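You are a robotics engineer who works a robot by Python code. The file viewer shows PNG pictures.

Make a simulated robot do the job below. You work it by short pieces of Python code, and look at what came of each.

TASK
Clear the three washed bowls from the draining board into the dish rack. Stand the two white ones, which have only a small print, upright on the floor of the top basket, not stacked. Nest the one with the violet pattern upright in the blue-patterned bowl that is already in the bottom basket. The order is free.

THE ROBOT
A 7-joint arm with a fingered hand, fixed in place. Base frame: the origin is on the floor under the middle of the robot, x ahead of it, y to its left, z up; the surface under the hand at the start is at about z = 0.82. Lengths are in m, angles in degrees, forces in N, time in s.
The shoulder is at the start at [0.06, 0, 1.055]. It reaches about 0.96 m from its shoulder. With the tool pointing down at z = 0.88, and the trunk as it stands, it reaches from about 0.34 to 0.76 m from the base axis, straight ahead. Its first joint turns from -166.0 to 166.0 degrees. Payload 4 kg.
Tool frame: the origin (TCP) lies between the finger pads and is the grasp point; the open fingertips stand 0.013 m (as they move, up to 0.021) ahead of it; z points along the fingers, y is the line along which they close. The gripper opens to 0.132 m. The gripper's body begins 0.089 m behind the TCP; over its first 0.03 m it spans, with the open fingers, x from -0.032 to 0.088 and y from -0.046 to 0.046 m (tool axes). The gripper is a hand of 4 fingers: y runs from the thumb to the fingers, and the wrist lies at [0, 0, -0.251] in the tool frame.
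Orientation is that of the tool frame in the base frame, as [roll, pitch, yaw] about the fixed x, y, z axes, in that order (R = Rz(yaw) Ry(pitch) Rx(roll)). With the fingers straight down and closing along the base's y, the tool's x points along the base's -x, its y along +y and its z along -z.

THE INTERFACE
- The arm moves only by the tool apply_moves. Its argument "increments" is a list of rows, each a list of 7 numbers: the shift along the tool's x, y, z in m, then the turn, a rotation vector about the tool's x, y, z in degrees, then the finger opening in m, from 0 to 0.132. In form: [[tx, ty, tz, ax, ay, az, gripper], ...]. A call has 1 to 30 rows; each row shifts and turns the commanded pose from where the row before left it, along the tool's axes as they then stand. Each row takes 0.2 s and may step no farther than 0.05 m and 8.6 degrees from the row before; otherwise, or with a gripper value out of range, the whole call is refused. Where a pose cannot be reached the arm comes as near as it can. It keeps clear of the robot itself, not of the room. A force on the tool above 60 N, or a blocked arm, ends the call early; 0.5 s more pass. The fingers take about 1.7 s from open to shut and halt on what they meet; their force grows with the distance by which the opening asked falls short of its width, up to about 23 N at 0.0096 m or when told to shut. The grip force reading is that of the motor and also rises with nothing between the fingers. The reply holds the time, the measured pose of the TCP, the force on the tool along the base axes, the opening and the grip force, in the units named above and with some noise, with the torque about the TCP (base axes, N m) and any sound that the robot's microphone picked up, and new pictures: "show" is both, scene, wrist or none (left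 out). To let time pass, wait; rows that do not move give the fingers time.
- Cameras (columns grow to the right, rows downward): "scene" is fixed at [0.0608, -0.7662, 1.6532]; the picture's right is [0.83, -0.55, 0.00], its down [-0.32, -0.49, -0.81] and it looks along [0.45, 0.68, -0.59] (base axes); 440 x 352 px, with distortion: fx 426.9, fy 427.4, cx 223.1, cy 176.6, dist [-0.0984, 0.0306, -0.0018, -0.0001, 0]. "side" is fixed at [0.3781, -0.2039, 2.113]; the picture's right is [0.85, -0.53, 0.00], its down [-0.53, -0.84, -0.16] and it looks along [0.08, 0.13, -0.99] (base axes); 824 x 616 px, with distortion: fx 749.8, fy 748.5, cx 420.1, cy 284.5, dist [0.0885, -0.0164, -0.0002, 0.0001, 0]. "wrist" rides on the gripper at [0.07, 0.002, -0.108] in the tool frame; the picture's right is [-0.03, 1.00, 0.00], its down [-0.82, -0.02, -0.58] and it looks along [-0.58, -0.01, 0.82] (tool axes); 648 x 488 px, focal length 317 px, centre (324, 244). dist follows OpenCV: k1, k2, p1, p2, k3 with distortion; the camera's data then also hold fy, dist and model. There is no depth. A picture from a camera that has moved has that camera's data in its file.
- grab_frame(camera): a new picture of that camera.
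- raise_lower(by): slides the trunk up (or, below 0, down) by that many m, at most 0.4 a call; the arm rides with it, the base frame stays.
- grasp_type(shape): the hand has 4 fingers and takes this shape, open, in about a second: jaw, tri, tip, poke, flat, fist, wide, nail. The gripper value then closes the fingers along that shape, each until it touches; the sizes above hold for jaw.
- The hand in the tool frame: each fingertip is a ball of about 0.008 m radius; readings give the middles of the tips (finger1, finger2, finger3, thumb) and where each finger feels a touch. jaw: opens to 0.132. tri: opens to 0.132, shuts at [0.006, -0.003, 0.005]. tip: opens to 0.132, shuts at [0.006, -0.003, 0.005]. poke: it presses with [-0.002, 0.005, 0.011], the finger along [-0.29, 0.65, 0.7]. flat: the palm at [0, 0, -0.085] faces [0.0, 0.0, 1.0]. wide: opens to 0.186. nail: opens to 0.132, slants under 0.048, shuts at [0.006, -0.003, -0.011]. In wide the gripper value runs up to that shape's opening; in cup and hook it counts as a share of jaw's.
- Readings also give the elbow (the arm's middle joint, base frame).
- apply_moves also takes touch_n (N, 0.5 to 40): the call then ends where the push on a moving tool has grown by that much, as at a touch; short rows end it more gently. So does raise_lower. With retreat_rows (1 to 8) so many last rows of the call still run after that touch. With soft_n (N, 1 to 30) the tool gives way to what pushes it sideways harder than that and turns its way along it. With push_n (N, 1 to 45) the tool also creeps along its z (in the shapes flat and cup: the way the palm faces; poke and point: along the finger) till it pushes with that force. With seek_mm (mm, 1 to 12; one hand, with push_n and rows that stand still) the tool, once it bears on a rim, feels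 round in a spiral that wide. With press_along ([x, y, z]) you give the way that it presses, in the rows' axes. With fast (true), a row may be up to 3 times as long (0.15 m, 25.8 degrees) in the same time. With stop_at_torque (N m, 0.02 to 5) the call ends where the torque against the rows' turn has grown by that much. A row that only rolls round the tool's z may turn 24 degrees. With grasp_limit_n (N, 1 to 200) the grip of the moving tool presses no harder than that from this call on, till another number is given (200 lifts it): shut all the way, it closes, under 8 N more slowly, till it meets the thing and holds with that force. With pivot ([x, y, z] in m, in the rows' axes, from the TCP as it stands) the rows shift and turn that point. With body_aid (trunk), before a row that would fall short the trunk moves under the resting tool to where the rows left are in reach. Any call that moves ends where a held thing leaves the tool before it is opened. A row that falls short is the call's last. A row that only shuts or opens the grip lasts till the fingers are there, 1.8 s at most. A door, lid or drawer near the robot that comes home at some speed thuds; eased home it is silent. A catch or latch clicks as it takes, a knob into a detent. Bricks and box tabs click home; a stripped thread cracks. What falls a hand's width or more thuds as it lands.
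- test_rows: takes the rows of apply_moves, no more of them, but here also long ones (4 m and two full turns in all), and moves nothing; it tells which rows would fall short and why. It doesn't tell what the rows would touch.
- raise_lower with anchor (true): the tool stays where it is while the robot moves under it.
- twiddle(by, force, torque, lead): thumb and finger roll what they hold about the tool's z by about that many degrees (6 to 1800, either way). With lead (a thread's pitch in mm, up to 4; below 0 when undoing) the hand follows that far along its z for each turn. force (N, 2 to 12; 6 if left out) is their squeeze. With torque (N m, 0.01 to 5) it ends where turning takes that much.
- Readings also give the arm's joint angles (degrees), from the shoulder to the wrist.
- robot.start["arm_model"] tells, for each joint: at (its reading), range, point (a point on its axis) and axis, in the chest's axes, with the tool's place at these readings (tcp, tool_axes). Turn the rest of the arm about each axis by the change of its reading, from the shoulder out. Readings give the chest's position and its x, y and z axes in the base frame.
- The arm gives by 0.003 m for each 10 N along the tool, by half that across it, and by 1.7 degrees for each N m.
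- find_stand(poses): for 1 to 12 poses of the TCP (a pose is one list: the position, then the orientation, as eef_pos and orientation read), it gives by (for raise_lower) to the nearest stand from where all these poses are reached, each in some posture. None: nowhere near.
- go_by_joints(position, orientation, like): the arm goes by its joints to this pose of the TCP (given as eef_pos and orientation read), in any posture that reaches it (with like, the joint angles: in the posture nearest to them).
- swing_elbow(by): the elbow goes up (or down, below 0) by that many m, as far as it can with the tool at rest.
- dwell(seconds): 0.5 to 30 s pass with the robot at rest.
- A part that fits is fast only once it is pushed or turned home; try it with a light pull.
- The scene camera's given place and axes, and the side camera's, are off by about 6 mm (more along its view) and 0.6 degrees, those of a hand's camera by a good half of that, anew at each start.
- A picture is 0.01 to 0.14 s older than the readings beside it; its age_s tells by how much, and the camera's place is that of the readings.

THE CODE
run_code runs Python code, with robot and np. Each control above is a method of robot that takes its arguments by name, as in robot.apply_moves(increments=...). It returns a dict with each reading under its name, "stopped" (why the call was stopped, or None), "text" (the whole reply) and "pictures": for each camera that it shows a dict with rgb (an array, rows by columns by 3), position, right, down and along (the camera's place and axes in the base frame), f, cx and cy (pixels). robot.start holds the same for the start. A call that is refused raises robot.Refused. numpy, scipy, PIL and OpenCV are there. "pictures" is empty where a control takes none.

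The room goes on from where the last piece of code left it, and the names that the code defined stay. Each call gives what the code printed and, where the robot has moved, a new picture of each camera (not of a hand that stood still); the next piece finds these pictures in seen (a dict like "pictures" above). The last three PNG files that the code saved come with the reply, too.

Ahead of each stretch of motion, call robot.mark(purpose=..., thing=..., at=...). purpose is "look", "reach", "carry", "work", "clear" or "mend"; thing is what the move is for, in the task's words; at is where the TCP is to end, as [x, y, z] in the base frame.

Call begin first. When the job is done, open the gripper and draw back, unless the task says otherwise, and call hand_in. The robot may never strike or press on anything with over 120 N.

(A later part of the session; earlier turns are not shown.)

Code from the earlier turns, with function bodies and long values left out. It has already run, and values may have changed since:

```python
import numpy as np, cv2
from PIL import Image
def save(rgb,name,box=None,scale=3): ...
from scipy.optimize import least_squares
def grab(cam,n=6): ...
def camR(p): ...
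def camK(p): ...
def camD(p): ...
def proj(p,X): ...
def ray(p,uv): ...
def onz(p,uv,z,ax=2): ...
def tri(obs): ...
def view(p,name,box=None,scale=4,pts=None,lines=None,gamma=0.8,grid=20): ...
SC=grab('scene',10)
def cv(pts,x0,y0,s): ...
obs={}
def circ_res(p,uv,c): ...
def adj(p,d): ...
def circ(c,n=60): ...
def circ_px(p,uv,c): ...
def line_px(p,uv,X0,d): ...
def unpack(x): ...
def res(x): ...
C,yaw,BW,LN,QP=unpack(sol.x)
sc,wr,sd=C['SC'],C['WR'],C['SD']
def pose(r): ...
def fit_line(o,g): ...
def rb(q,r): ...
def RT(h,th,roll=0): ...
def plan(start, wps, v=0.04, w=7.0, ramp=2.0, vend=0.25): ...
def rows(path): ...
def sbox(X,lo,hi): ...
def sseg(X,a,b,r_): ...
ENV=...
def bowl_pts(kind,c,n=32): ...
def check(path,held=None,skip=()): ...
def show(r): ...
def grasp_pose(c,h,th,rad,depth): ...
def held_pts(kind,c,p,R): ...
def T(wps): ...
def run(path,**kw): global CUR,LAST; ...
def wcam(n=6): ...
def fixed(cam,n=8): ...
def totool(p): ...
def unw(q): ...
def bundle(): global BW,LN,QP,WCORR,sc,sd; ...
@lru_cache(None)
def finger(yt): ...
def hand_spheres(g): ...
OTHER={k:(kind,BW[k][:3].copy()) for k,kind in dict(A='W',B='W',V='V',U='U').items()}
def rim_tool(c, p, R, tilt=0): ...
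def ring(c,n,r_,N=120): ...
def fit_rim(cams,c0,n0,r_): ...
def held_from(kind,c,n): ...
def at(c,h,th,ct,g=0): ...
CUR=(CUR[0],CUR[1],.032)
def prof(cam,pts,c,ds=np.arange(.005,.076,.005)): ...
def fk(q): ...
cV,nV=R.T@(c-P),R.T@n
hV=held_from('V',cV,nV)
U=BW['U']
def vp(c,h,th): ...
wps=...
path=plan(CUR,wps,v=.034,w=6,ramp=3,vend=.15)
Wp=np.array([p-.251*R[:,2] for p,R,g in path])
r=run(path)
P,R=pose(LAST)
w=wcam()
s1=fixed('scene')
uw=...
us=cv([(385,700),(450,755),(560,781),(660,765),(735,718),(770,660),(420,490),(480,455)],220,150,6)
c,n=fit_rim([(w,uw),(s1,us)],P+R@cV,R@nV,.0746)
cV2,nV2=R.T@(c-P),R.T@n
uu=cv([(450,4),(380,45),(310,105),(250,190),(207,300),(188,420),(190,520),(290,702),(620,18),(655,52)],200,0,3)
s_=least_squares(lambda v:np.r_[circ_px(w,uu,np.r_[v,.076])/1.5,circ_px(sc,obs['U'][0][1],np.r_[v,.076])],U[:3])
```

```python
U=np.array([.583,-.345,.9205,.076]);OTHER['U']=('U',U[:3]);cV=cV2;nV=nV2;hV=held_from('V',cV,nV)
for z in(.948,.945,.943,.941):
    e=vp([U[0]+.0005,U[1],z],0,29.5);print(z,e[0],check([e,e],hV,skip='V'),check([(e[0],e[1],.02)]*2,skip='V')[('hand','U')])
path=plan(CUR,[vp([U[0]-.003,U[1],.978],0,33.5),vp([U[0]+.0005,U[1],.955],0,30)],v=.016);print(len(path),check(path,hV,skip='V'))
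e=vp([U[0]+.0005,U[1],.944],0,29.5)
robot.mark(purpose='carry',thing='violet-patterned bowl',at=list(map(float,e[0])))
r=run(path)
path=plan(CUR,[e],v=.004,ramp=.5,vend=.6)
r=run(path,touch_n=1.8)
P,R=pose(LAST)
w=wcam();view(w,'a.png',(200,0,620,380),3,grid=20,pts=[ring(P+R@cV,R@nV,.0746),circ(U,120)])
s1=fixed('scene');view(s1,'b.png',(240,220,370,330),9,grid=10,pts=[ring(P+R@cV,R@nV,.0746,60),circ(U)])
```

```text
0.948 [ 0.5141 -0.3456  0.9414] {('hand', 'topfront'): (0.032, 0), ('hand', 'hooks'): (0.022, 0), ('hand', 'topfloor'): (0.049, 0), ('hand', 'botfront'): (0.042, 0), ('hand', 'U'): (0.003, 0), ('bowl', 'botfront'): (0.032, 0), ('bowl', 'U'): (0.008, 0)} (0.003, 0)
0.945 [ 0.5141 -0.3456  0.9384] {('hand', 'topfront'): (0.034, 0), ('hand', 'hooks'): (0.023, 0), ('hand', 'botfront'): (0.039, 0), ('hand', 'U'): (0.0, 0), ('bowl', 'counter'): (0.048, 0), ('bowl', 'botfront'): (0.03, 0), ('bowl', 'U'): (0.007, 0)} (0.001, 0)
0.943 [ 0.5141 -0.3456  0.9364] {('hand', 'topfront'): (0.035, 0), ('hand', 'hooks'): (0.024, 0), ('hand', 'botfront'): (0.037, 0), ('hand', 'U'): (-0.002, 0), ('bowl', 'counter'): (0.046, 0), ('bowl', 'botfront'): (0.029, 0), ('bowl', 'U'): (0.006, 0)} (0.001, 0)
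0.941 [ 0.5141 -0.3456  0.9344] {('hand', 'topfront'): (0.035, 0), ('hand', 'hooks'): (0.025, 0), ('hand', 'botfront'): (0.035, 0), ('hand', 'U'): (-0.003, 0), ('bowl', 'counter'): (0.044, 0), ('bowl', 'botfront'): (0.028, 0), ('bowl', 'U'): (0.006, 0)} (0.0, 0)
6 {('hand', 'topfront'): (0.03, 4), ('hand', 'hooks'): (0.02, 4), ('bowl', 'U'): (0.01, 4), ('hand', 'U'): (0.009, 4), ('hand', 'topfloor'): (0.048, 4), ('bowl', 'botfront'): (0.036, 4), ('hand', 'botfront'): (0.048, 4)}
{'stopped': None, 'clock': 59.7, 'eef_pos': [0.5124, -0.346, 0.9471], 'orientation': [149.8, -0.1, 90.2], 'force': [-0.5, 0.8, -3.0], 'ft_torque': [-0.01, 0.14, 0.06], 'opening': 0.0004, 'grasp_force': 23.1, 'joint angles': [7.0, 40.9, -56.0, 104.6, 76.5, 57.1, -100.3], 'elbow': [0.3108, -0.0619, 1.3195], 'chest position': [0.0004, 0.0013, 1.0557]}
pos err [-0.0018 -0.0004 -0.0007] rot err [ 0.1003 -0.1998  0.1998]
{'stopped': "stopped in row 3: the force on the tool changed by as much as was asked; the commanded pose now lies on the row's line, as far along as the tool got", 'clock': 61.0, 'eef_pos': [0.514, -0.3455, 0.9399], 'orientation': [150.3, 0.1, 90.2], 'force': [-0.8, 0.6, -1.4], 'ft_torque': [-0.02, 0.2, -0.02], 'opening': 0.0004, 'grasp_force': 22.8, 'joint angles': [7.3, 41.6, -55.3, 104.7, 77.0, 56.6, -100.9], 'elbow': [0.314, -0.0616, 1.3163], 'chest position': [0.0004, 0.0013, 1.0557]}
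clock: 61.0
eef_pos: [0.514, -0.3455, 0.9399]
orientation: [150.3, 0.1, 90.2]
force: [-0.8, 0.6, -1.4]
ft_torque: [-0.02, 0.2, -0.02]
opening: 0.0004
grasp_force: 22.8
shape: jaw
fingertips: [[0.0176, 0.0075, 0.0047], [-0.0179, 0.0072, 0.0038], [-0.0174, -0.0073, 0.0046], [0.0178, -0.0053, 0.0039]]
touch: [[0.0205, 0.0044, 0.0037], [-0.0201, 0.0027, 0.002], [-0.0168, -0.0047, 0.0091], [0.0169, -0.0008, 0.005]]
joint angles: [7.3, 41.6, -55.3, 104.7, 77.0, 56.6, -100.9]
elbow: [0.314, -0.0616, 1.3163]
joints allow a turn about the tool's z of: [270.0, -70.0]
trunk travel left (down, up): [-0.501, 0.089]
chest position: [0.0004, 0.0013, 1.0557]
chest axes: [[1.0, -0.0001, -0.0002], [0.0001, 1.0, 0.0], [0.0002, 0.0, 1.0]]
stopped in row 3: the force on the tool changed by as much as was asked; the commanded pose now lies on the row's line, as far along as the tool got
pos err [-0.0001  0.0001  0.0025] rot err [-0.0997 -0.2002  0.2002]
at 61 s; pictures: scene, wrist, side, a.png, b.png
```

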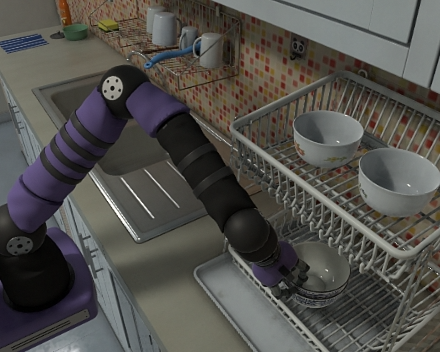

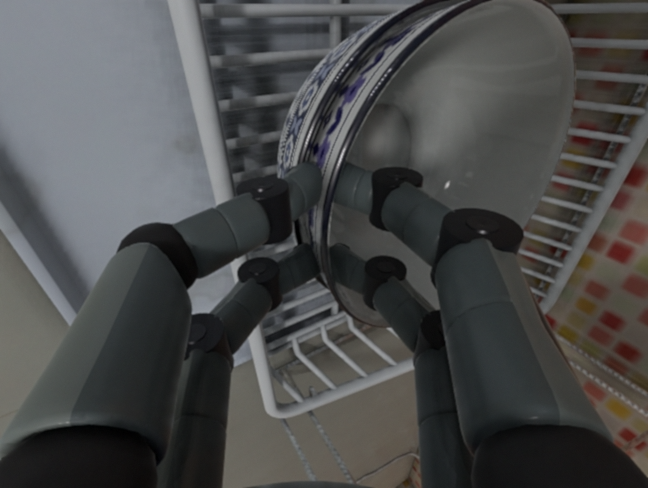

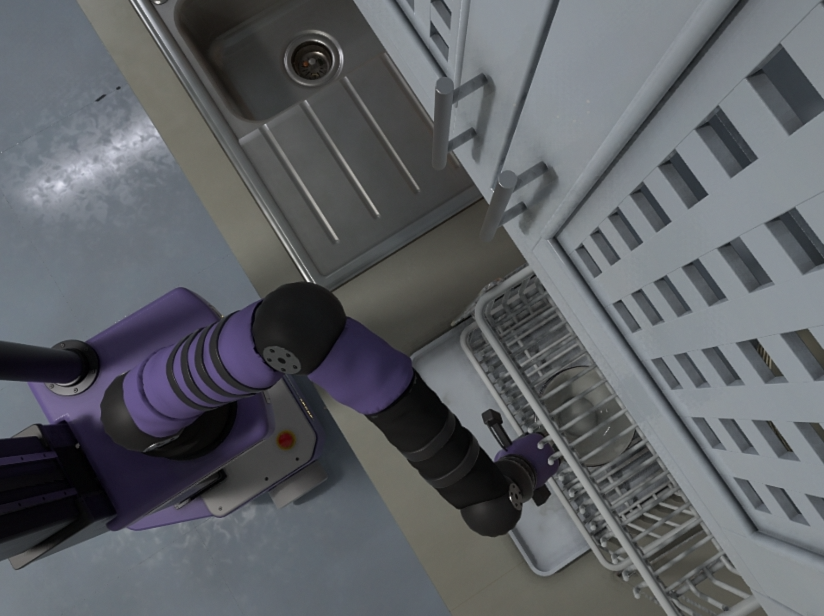

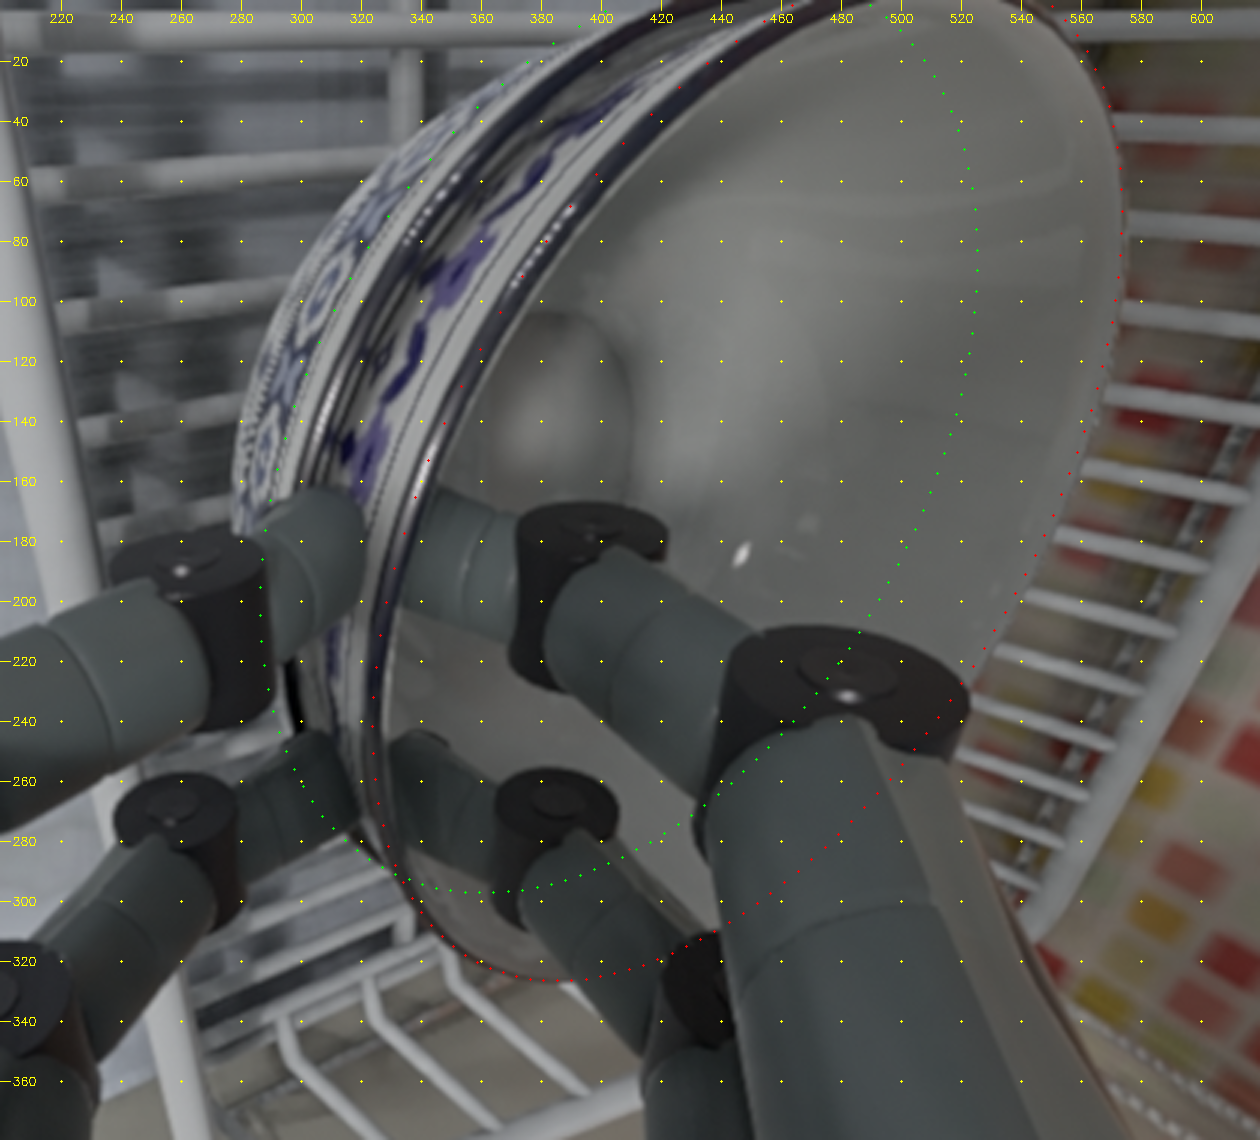

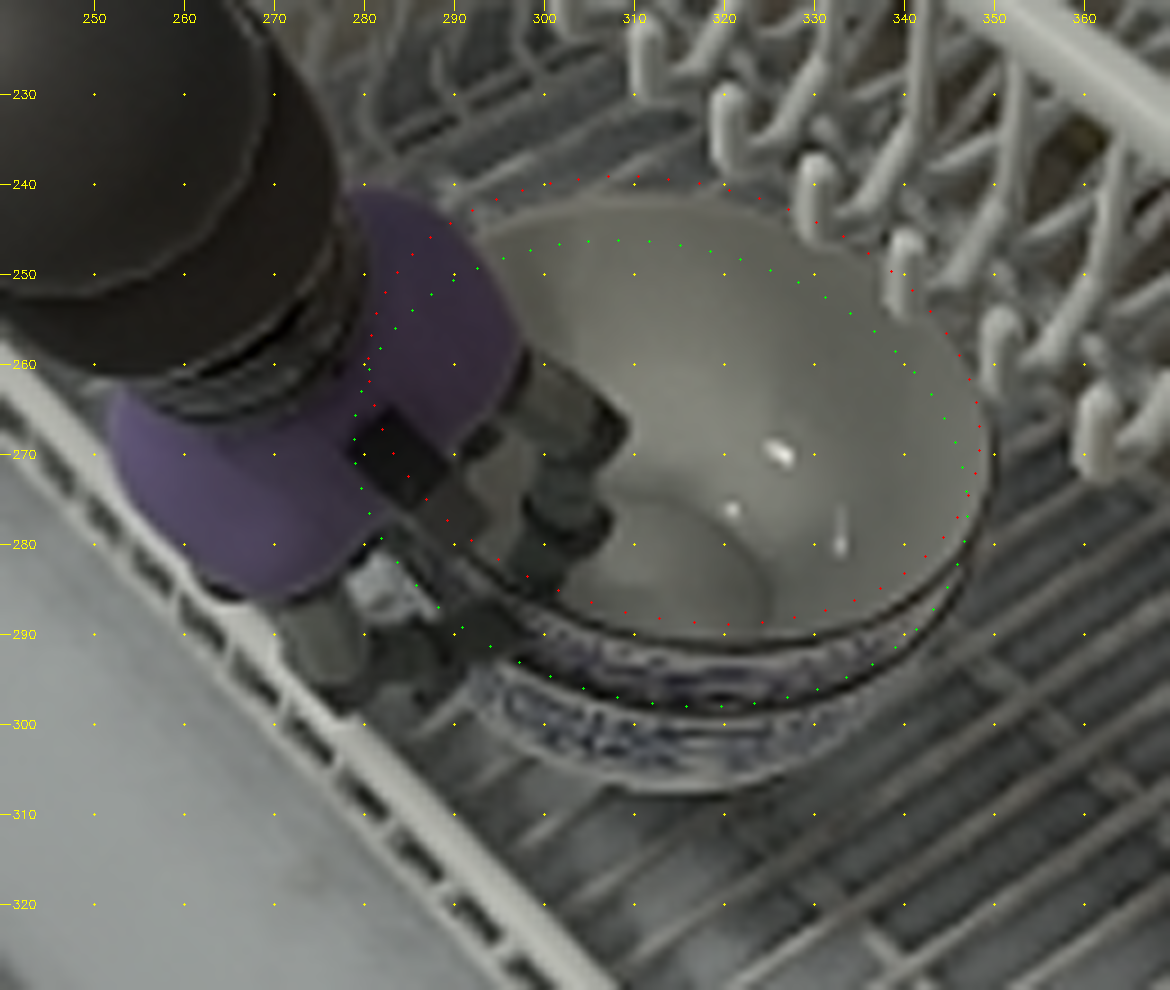

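```python
p,Rr,_=CUR
robot.mark(purpose='clear',thing='violet-patterned bowl',at=list(map(float,p+[-.002,0,.005])))
path=[CUR,(p,Rr,.004),(p,Rr,.009),(p+[-.002,0,.005],Rr,.03)]
r=run(path);print(r['text'])
P,R=pose(LAST)
w=wcam();view(w,'a.png',(200,0,620,380),3,grid=20,pts=[circ([U[0],U[1],.931,.0746],120),circ(U,120)])
s1=fixed('scene');view(s1,'b.png',(240,220,370,330),9,grid=10,pts=[circ([U[0],U[1],.931,.0746]),circ(BW['U'])])
```

```text
{'stopped': None, 'clock': 62.5, 'eef_pos': [0.5121, -0.347, 0.9445], 'orientation': [150.3, 0.1, 90.2], 'force': [-0.2, -0.9, -0.1], 'ft_torque': [0.02, 0.04, 0.0], 'opening': 0.0299, 'grasp_force': 0.0, 'joint angles': [7.2, 41.0, -55.6, 104.7, 76.2, 56.8, -100.4], 'elbow': [0.3125, -0.0608, 1.3192], 'chest position': [0.0004, 0.0012, 1.0557]}
pos err [ 0.0001 -0.0015 -0.0004] rot err [0. 0. 0.]
clock: 62.5
eef_pos: [0.5121, -0.347, 0.9445]
orientation: [150.3, 0.1, 90.2]
force: [-0.2, -0.9, -0.1]
ft_torque: [0.02, 0.04, 0.0]
opening: 0.0299
grasp_force: 0.0
shape: jaw
fingertips: [[0.018, 0.0228, 0.0064], [-0.0182, 0.0215, 0.0053], [-0.0171, -0.026, 0.0044], [0.0174, -0.0223, 0.004]]
joint angles: [7.2, 41.0, -55.6, 104.7, 76.2, 56.8, -100.4]
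elbow: [0.3125, -0.0608, 1.3192]
joints allow a turn about the tool's z of: [270.0, -80.0]
trunk travel left (down, up): [-0.501, 0.089]
chest position: [0.0004, 0.0012, 1.0557]
chest axes: [[1.0, -0.0001, -0.0002], [0.0001, 1.0, 0.0001], [0.0002, -0.0001, 1.0]]
at 62 s; pictures: scene, wrist, side, a.png, b.png
```

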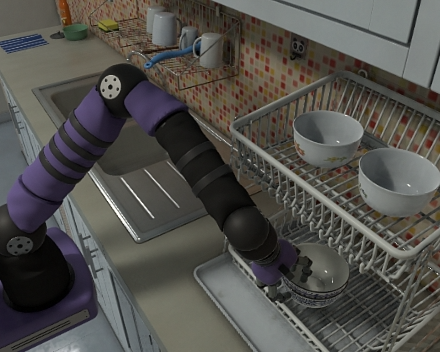

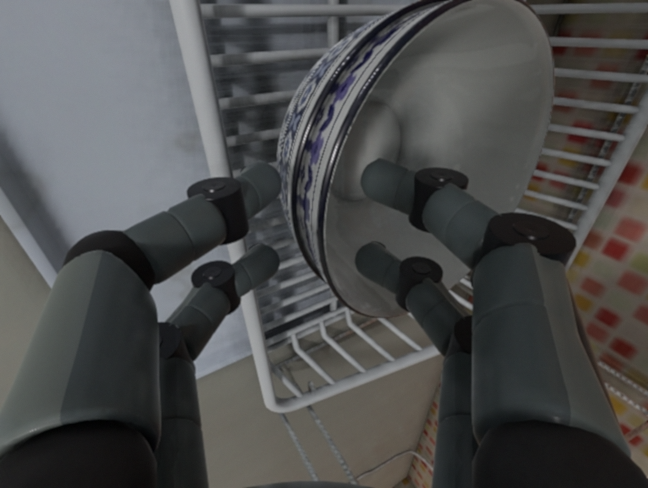

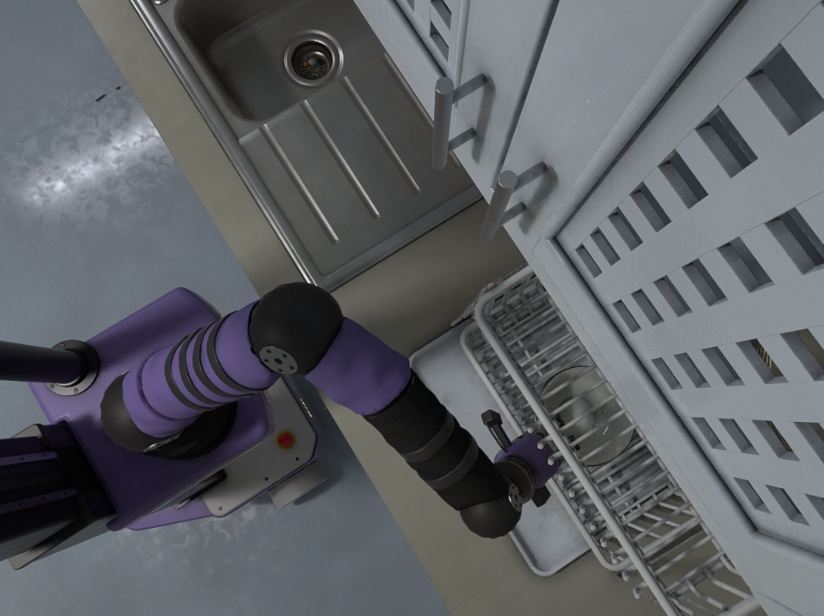

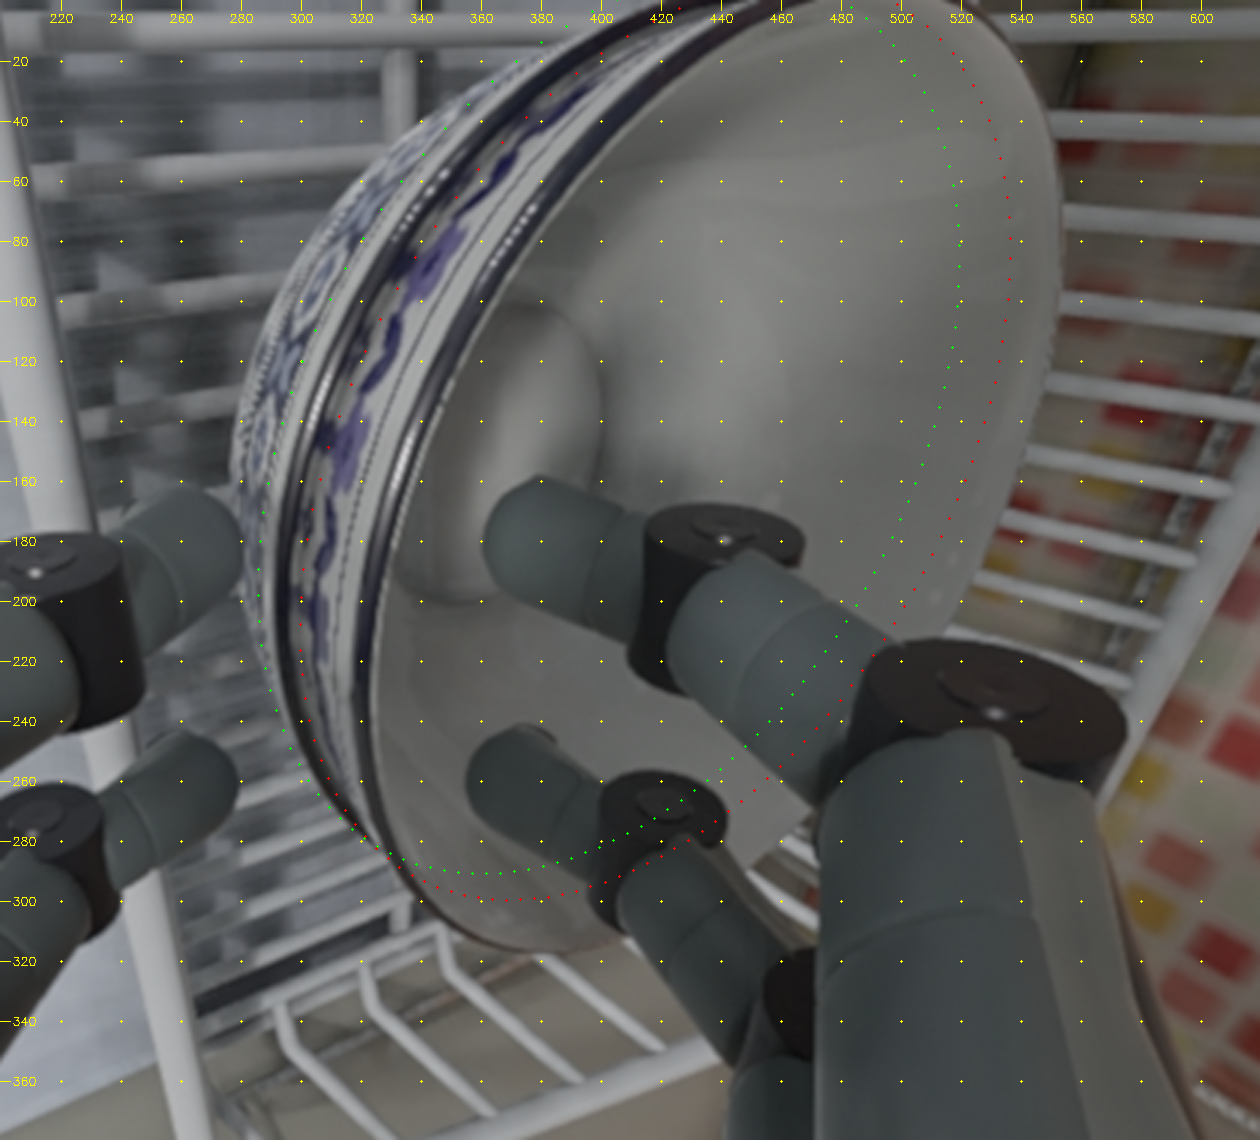

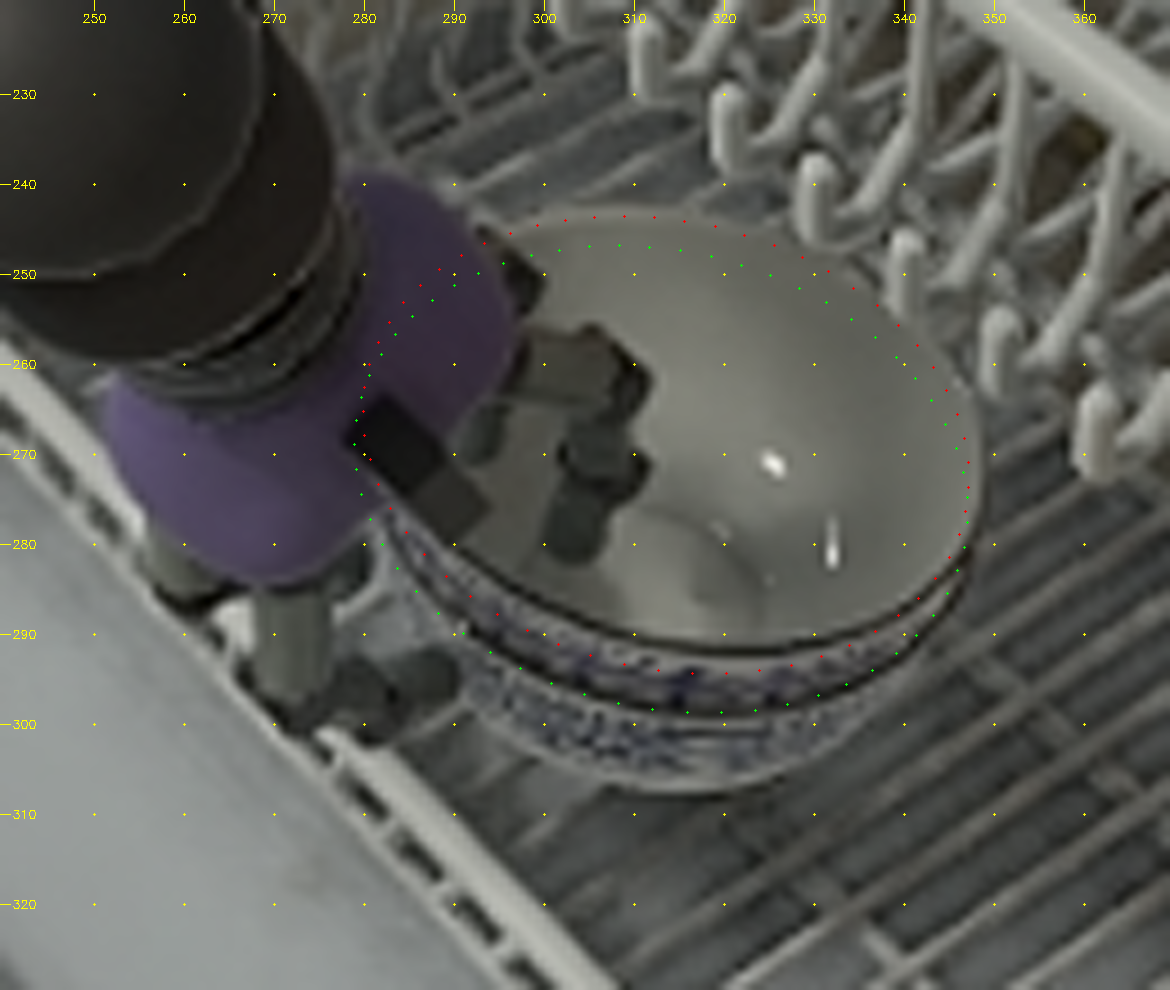

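```python
uw=cv([(740,5),(650,70),(560,160),(480,270),(420,390),(375,520),(353,650),(352,760),(380,850),(440,920),(530,952),(610,945),(780,850),(950,620),(1005,510),(1045,380),(1062,240),(1050,120),(1010,30)],200,0,3)
us=cv([(420,530),(500,592),(600,637),(720,655),(840,638),(930,590),(975,525),(984,455),(950,360),(870,280),(760,222),(640,206),(530,225)],240,220,9)
c,n=fit_rim([(w,uw),(s1,us)],np.array([U[0],U[1],.941]),np.array([0,0,1.]),.0746)
c1,n1=fit_rim([(w,uw)],np.array([U[0],U[1],.941]),np.array([0,0,1.]),.0746)
OTHER['V']=('V',c+[0,0,.002])
p=CUR[0]
path=plan(CUR,[(p+[-.004,0,.018],RT(0,33),.03),(p+[-.04,0,.04],RT(0,35),.03),(p+[-.13,.01,.075],RT(0,33),.03)],v=.03)
print(len(path),check(path));print(robot.test_rows(increments=rows(path))['text'])
```

```text
rim centre [ 0.5821 -0.3448  0.9438] normal [0.0402 0.0194 0.999 ] tilt 2.6 rms 1.36
rim centre [ 0.5819 -0.3445  0.9441] normal [0.0435 0.021  0.9988] tilt 2.8 rms 0.73
8 {('hand', 'topfront'): (0.034, 0), ('hand', 'hooks'): (0.023, 0), ('hand', 'botfront'): (0.044, 0), ('hand', 'V'): (0.009, 0), ('hand', 'U'): (0.011, 0)}
every row is in reach
fingertips at the last pose, as now bent (base frame): [[0.405, -0.318, 1.026], [0.403, -0.354, 1.027], [0.363, -0.354, 1.0], [0.366, -0.318, 1.003]]
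at 62 s; pictures: scene, wrist, side
```

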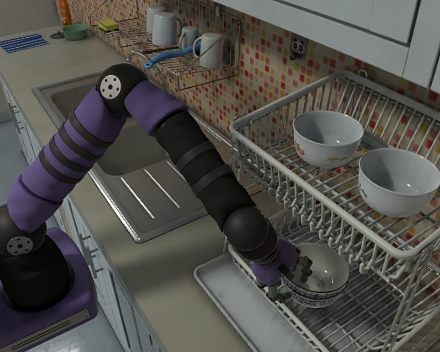

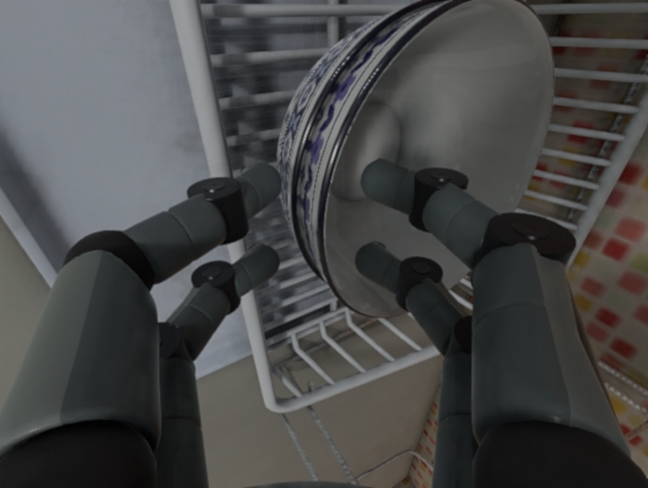

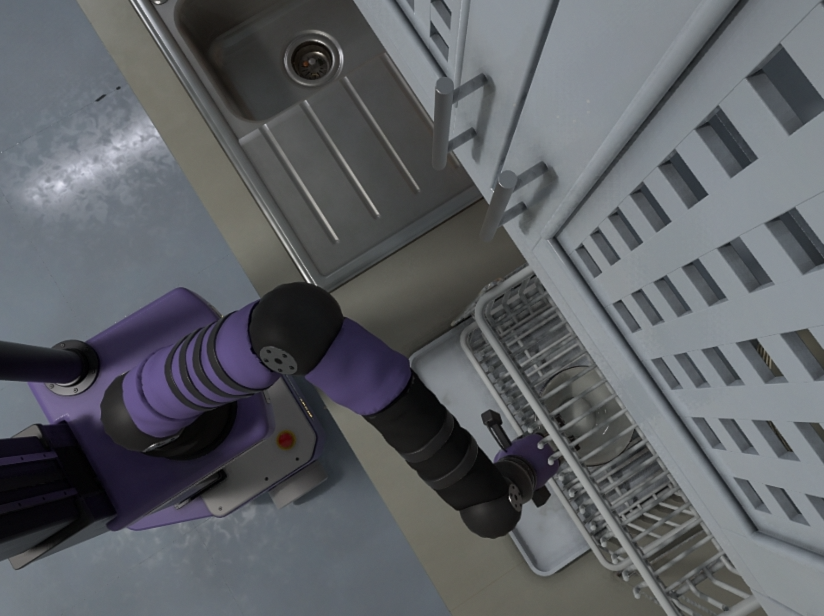

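```python
path=plan(CUR,[(p+[-.004,0,.019],RT(0,33),.03),(p+[-.04,0,.042],RT(0,35),.03),(p+[-.16,.0,.10],RT(0,30),.03)],v=.032)
n_=len(path);gs=[.03]*(n_-4)+[.05,.07,.09,.11];path=[(a,b,g) for (a,b,_),g in zip(path,gs)]
print(len(path),check(path));t=robot.test_rows(increments=rows(path))['text'];print(t)
if 'every row' in t:
    robot.mark(purpose='clear',thing='violet-patterned bowl',at=list(map(float,path[-1][0])))
    r=run(path)
    s1=fixed('scene');view(s1,'a.png',(180,50,440,352),4.2,grid=0,pts=[circ(BW['U'])]+[circ(np.r_[OTHER[k][1],.0707]) for k in 'AB'])
    view(s1,'b.png',None,3,grid=0)
    d=np.abs(s1['rgb']-SC['rgb']).mean(2);Image.fromarray(np.clip(d*6,0,255).astype(np.uint8)).resize((1100,880)).save('c.png')
```

```text
9 {('hand', 'topfront'): (0.034, 0), ('hand', 'hooks'): (0.023, 0), ('hand', 'botfront'): (0.044, 0), ('hand', 'V'): (0.008, 0), ('hand', 'U'): (0.011, 0)}
every row is in reach
fingertips at the last pose, as now bent (base frame): [[0.375, -0.328, 1.05], [0.374, -0.364, 1.05], [0.332, -0.364, 1.026], [0.336, -0.328, 1.028]]
{'stopped': None, 'clock': 64.6, 'eef_pos': [0.3535, -0.3472, 1.0435], 'orientation': [150.2, -0.2, 89.7], 'force': [1.0, 0.2, -0.4], 'ft_torque': [0.01, 0.03, 0.02], 'opening': 0.0836, 'grasp_force': 0.1, 'joint angles': [4.3, 19.8, -71.6, 115.7, 56.0, 62.2, -102.7], 'elbow': [0.1942, -0.0442, 1.3982], 'chest position': [0.0006, 0.0012, 1.0556]}
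pos err [ 0.0015 -0.0017 -0.0014] rot err [ 0.2005  0.1995 -0.2997]
at 65 s; pictures: scene, wrist, side, a.png, b.png, c.png
```

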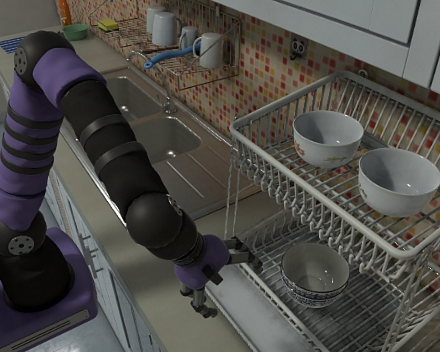

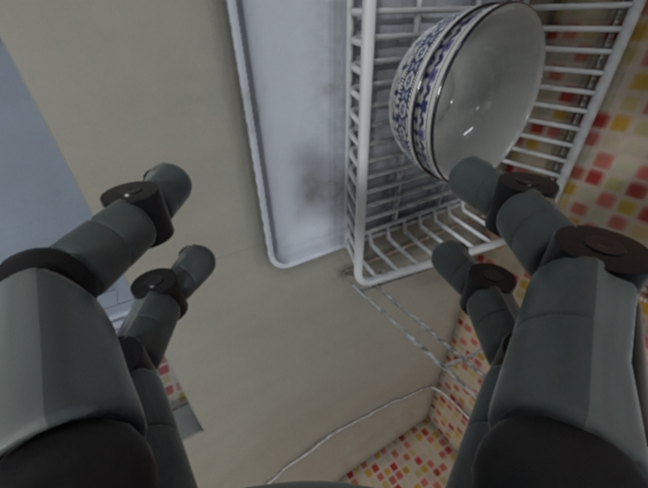

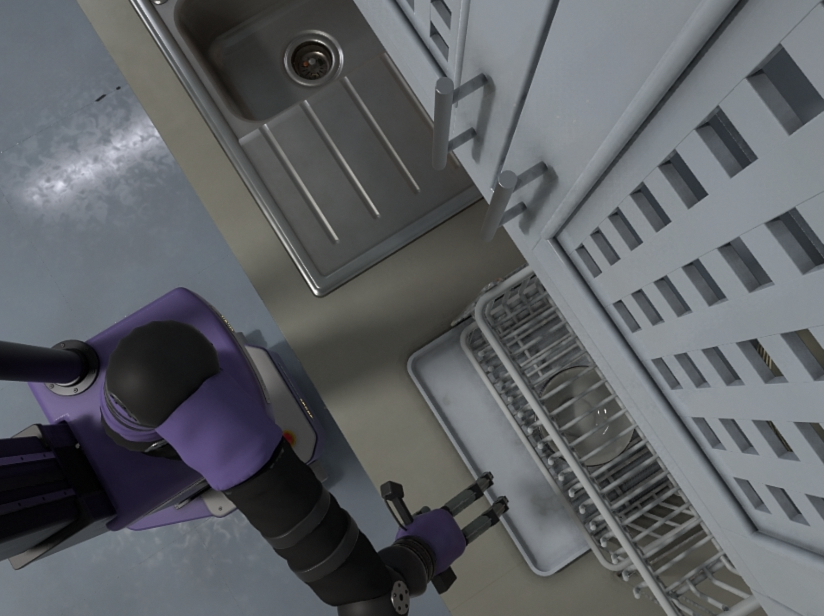

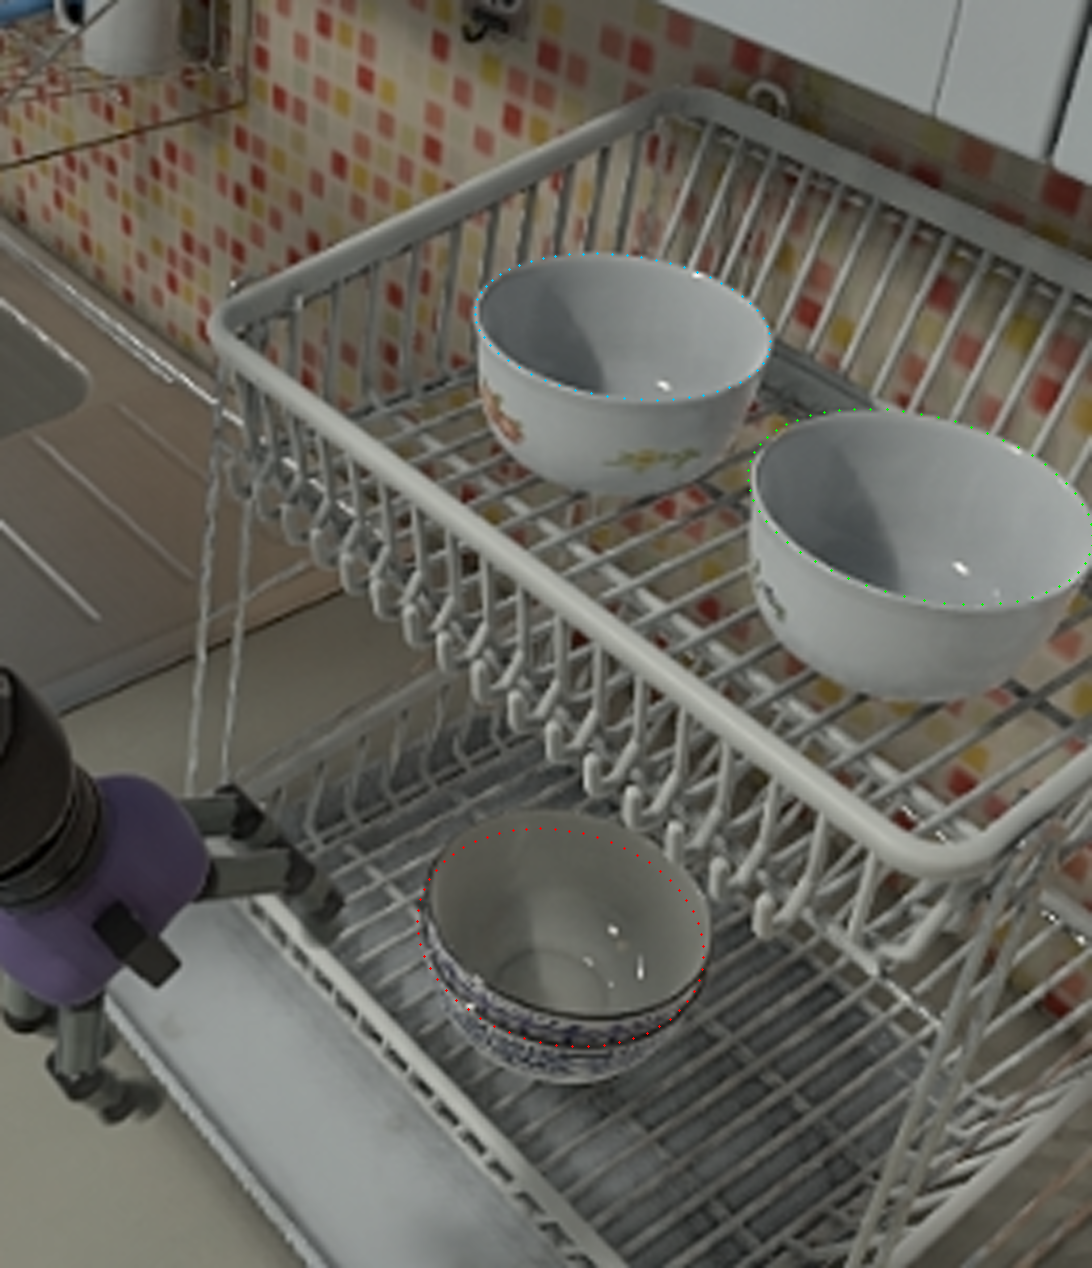

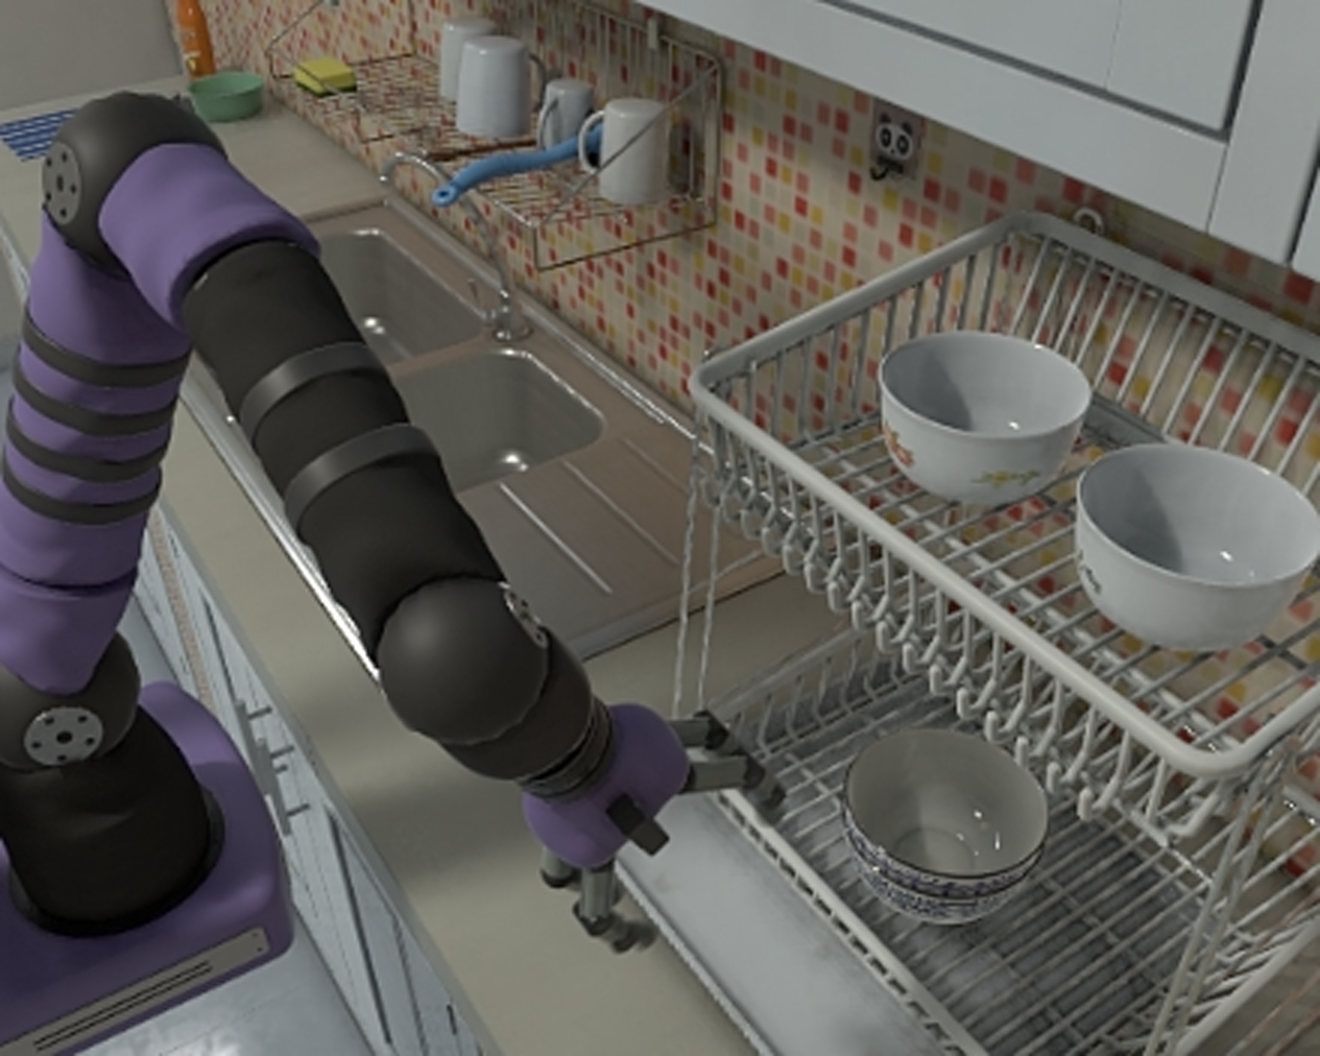

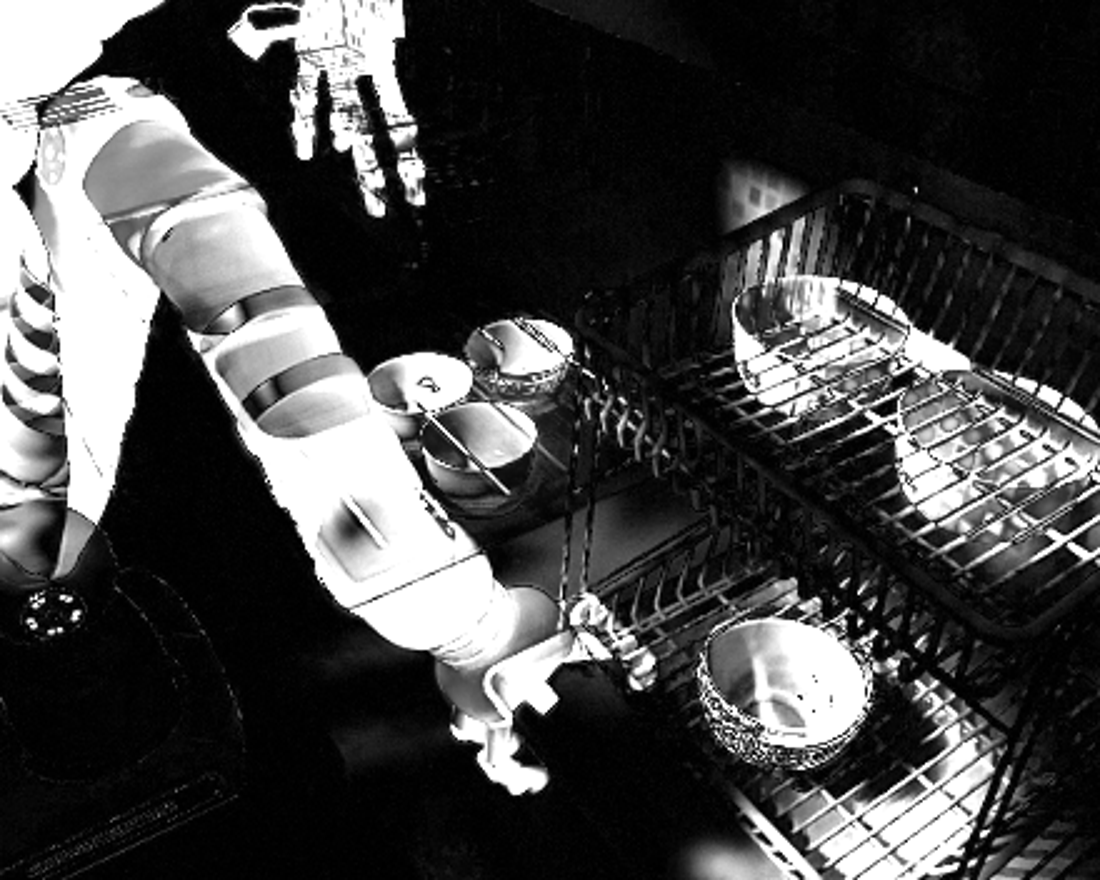

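Request:
hand_in()

```text
Handed in.
```

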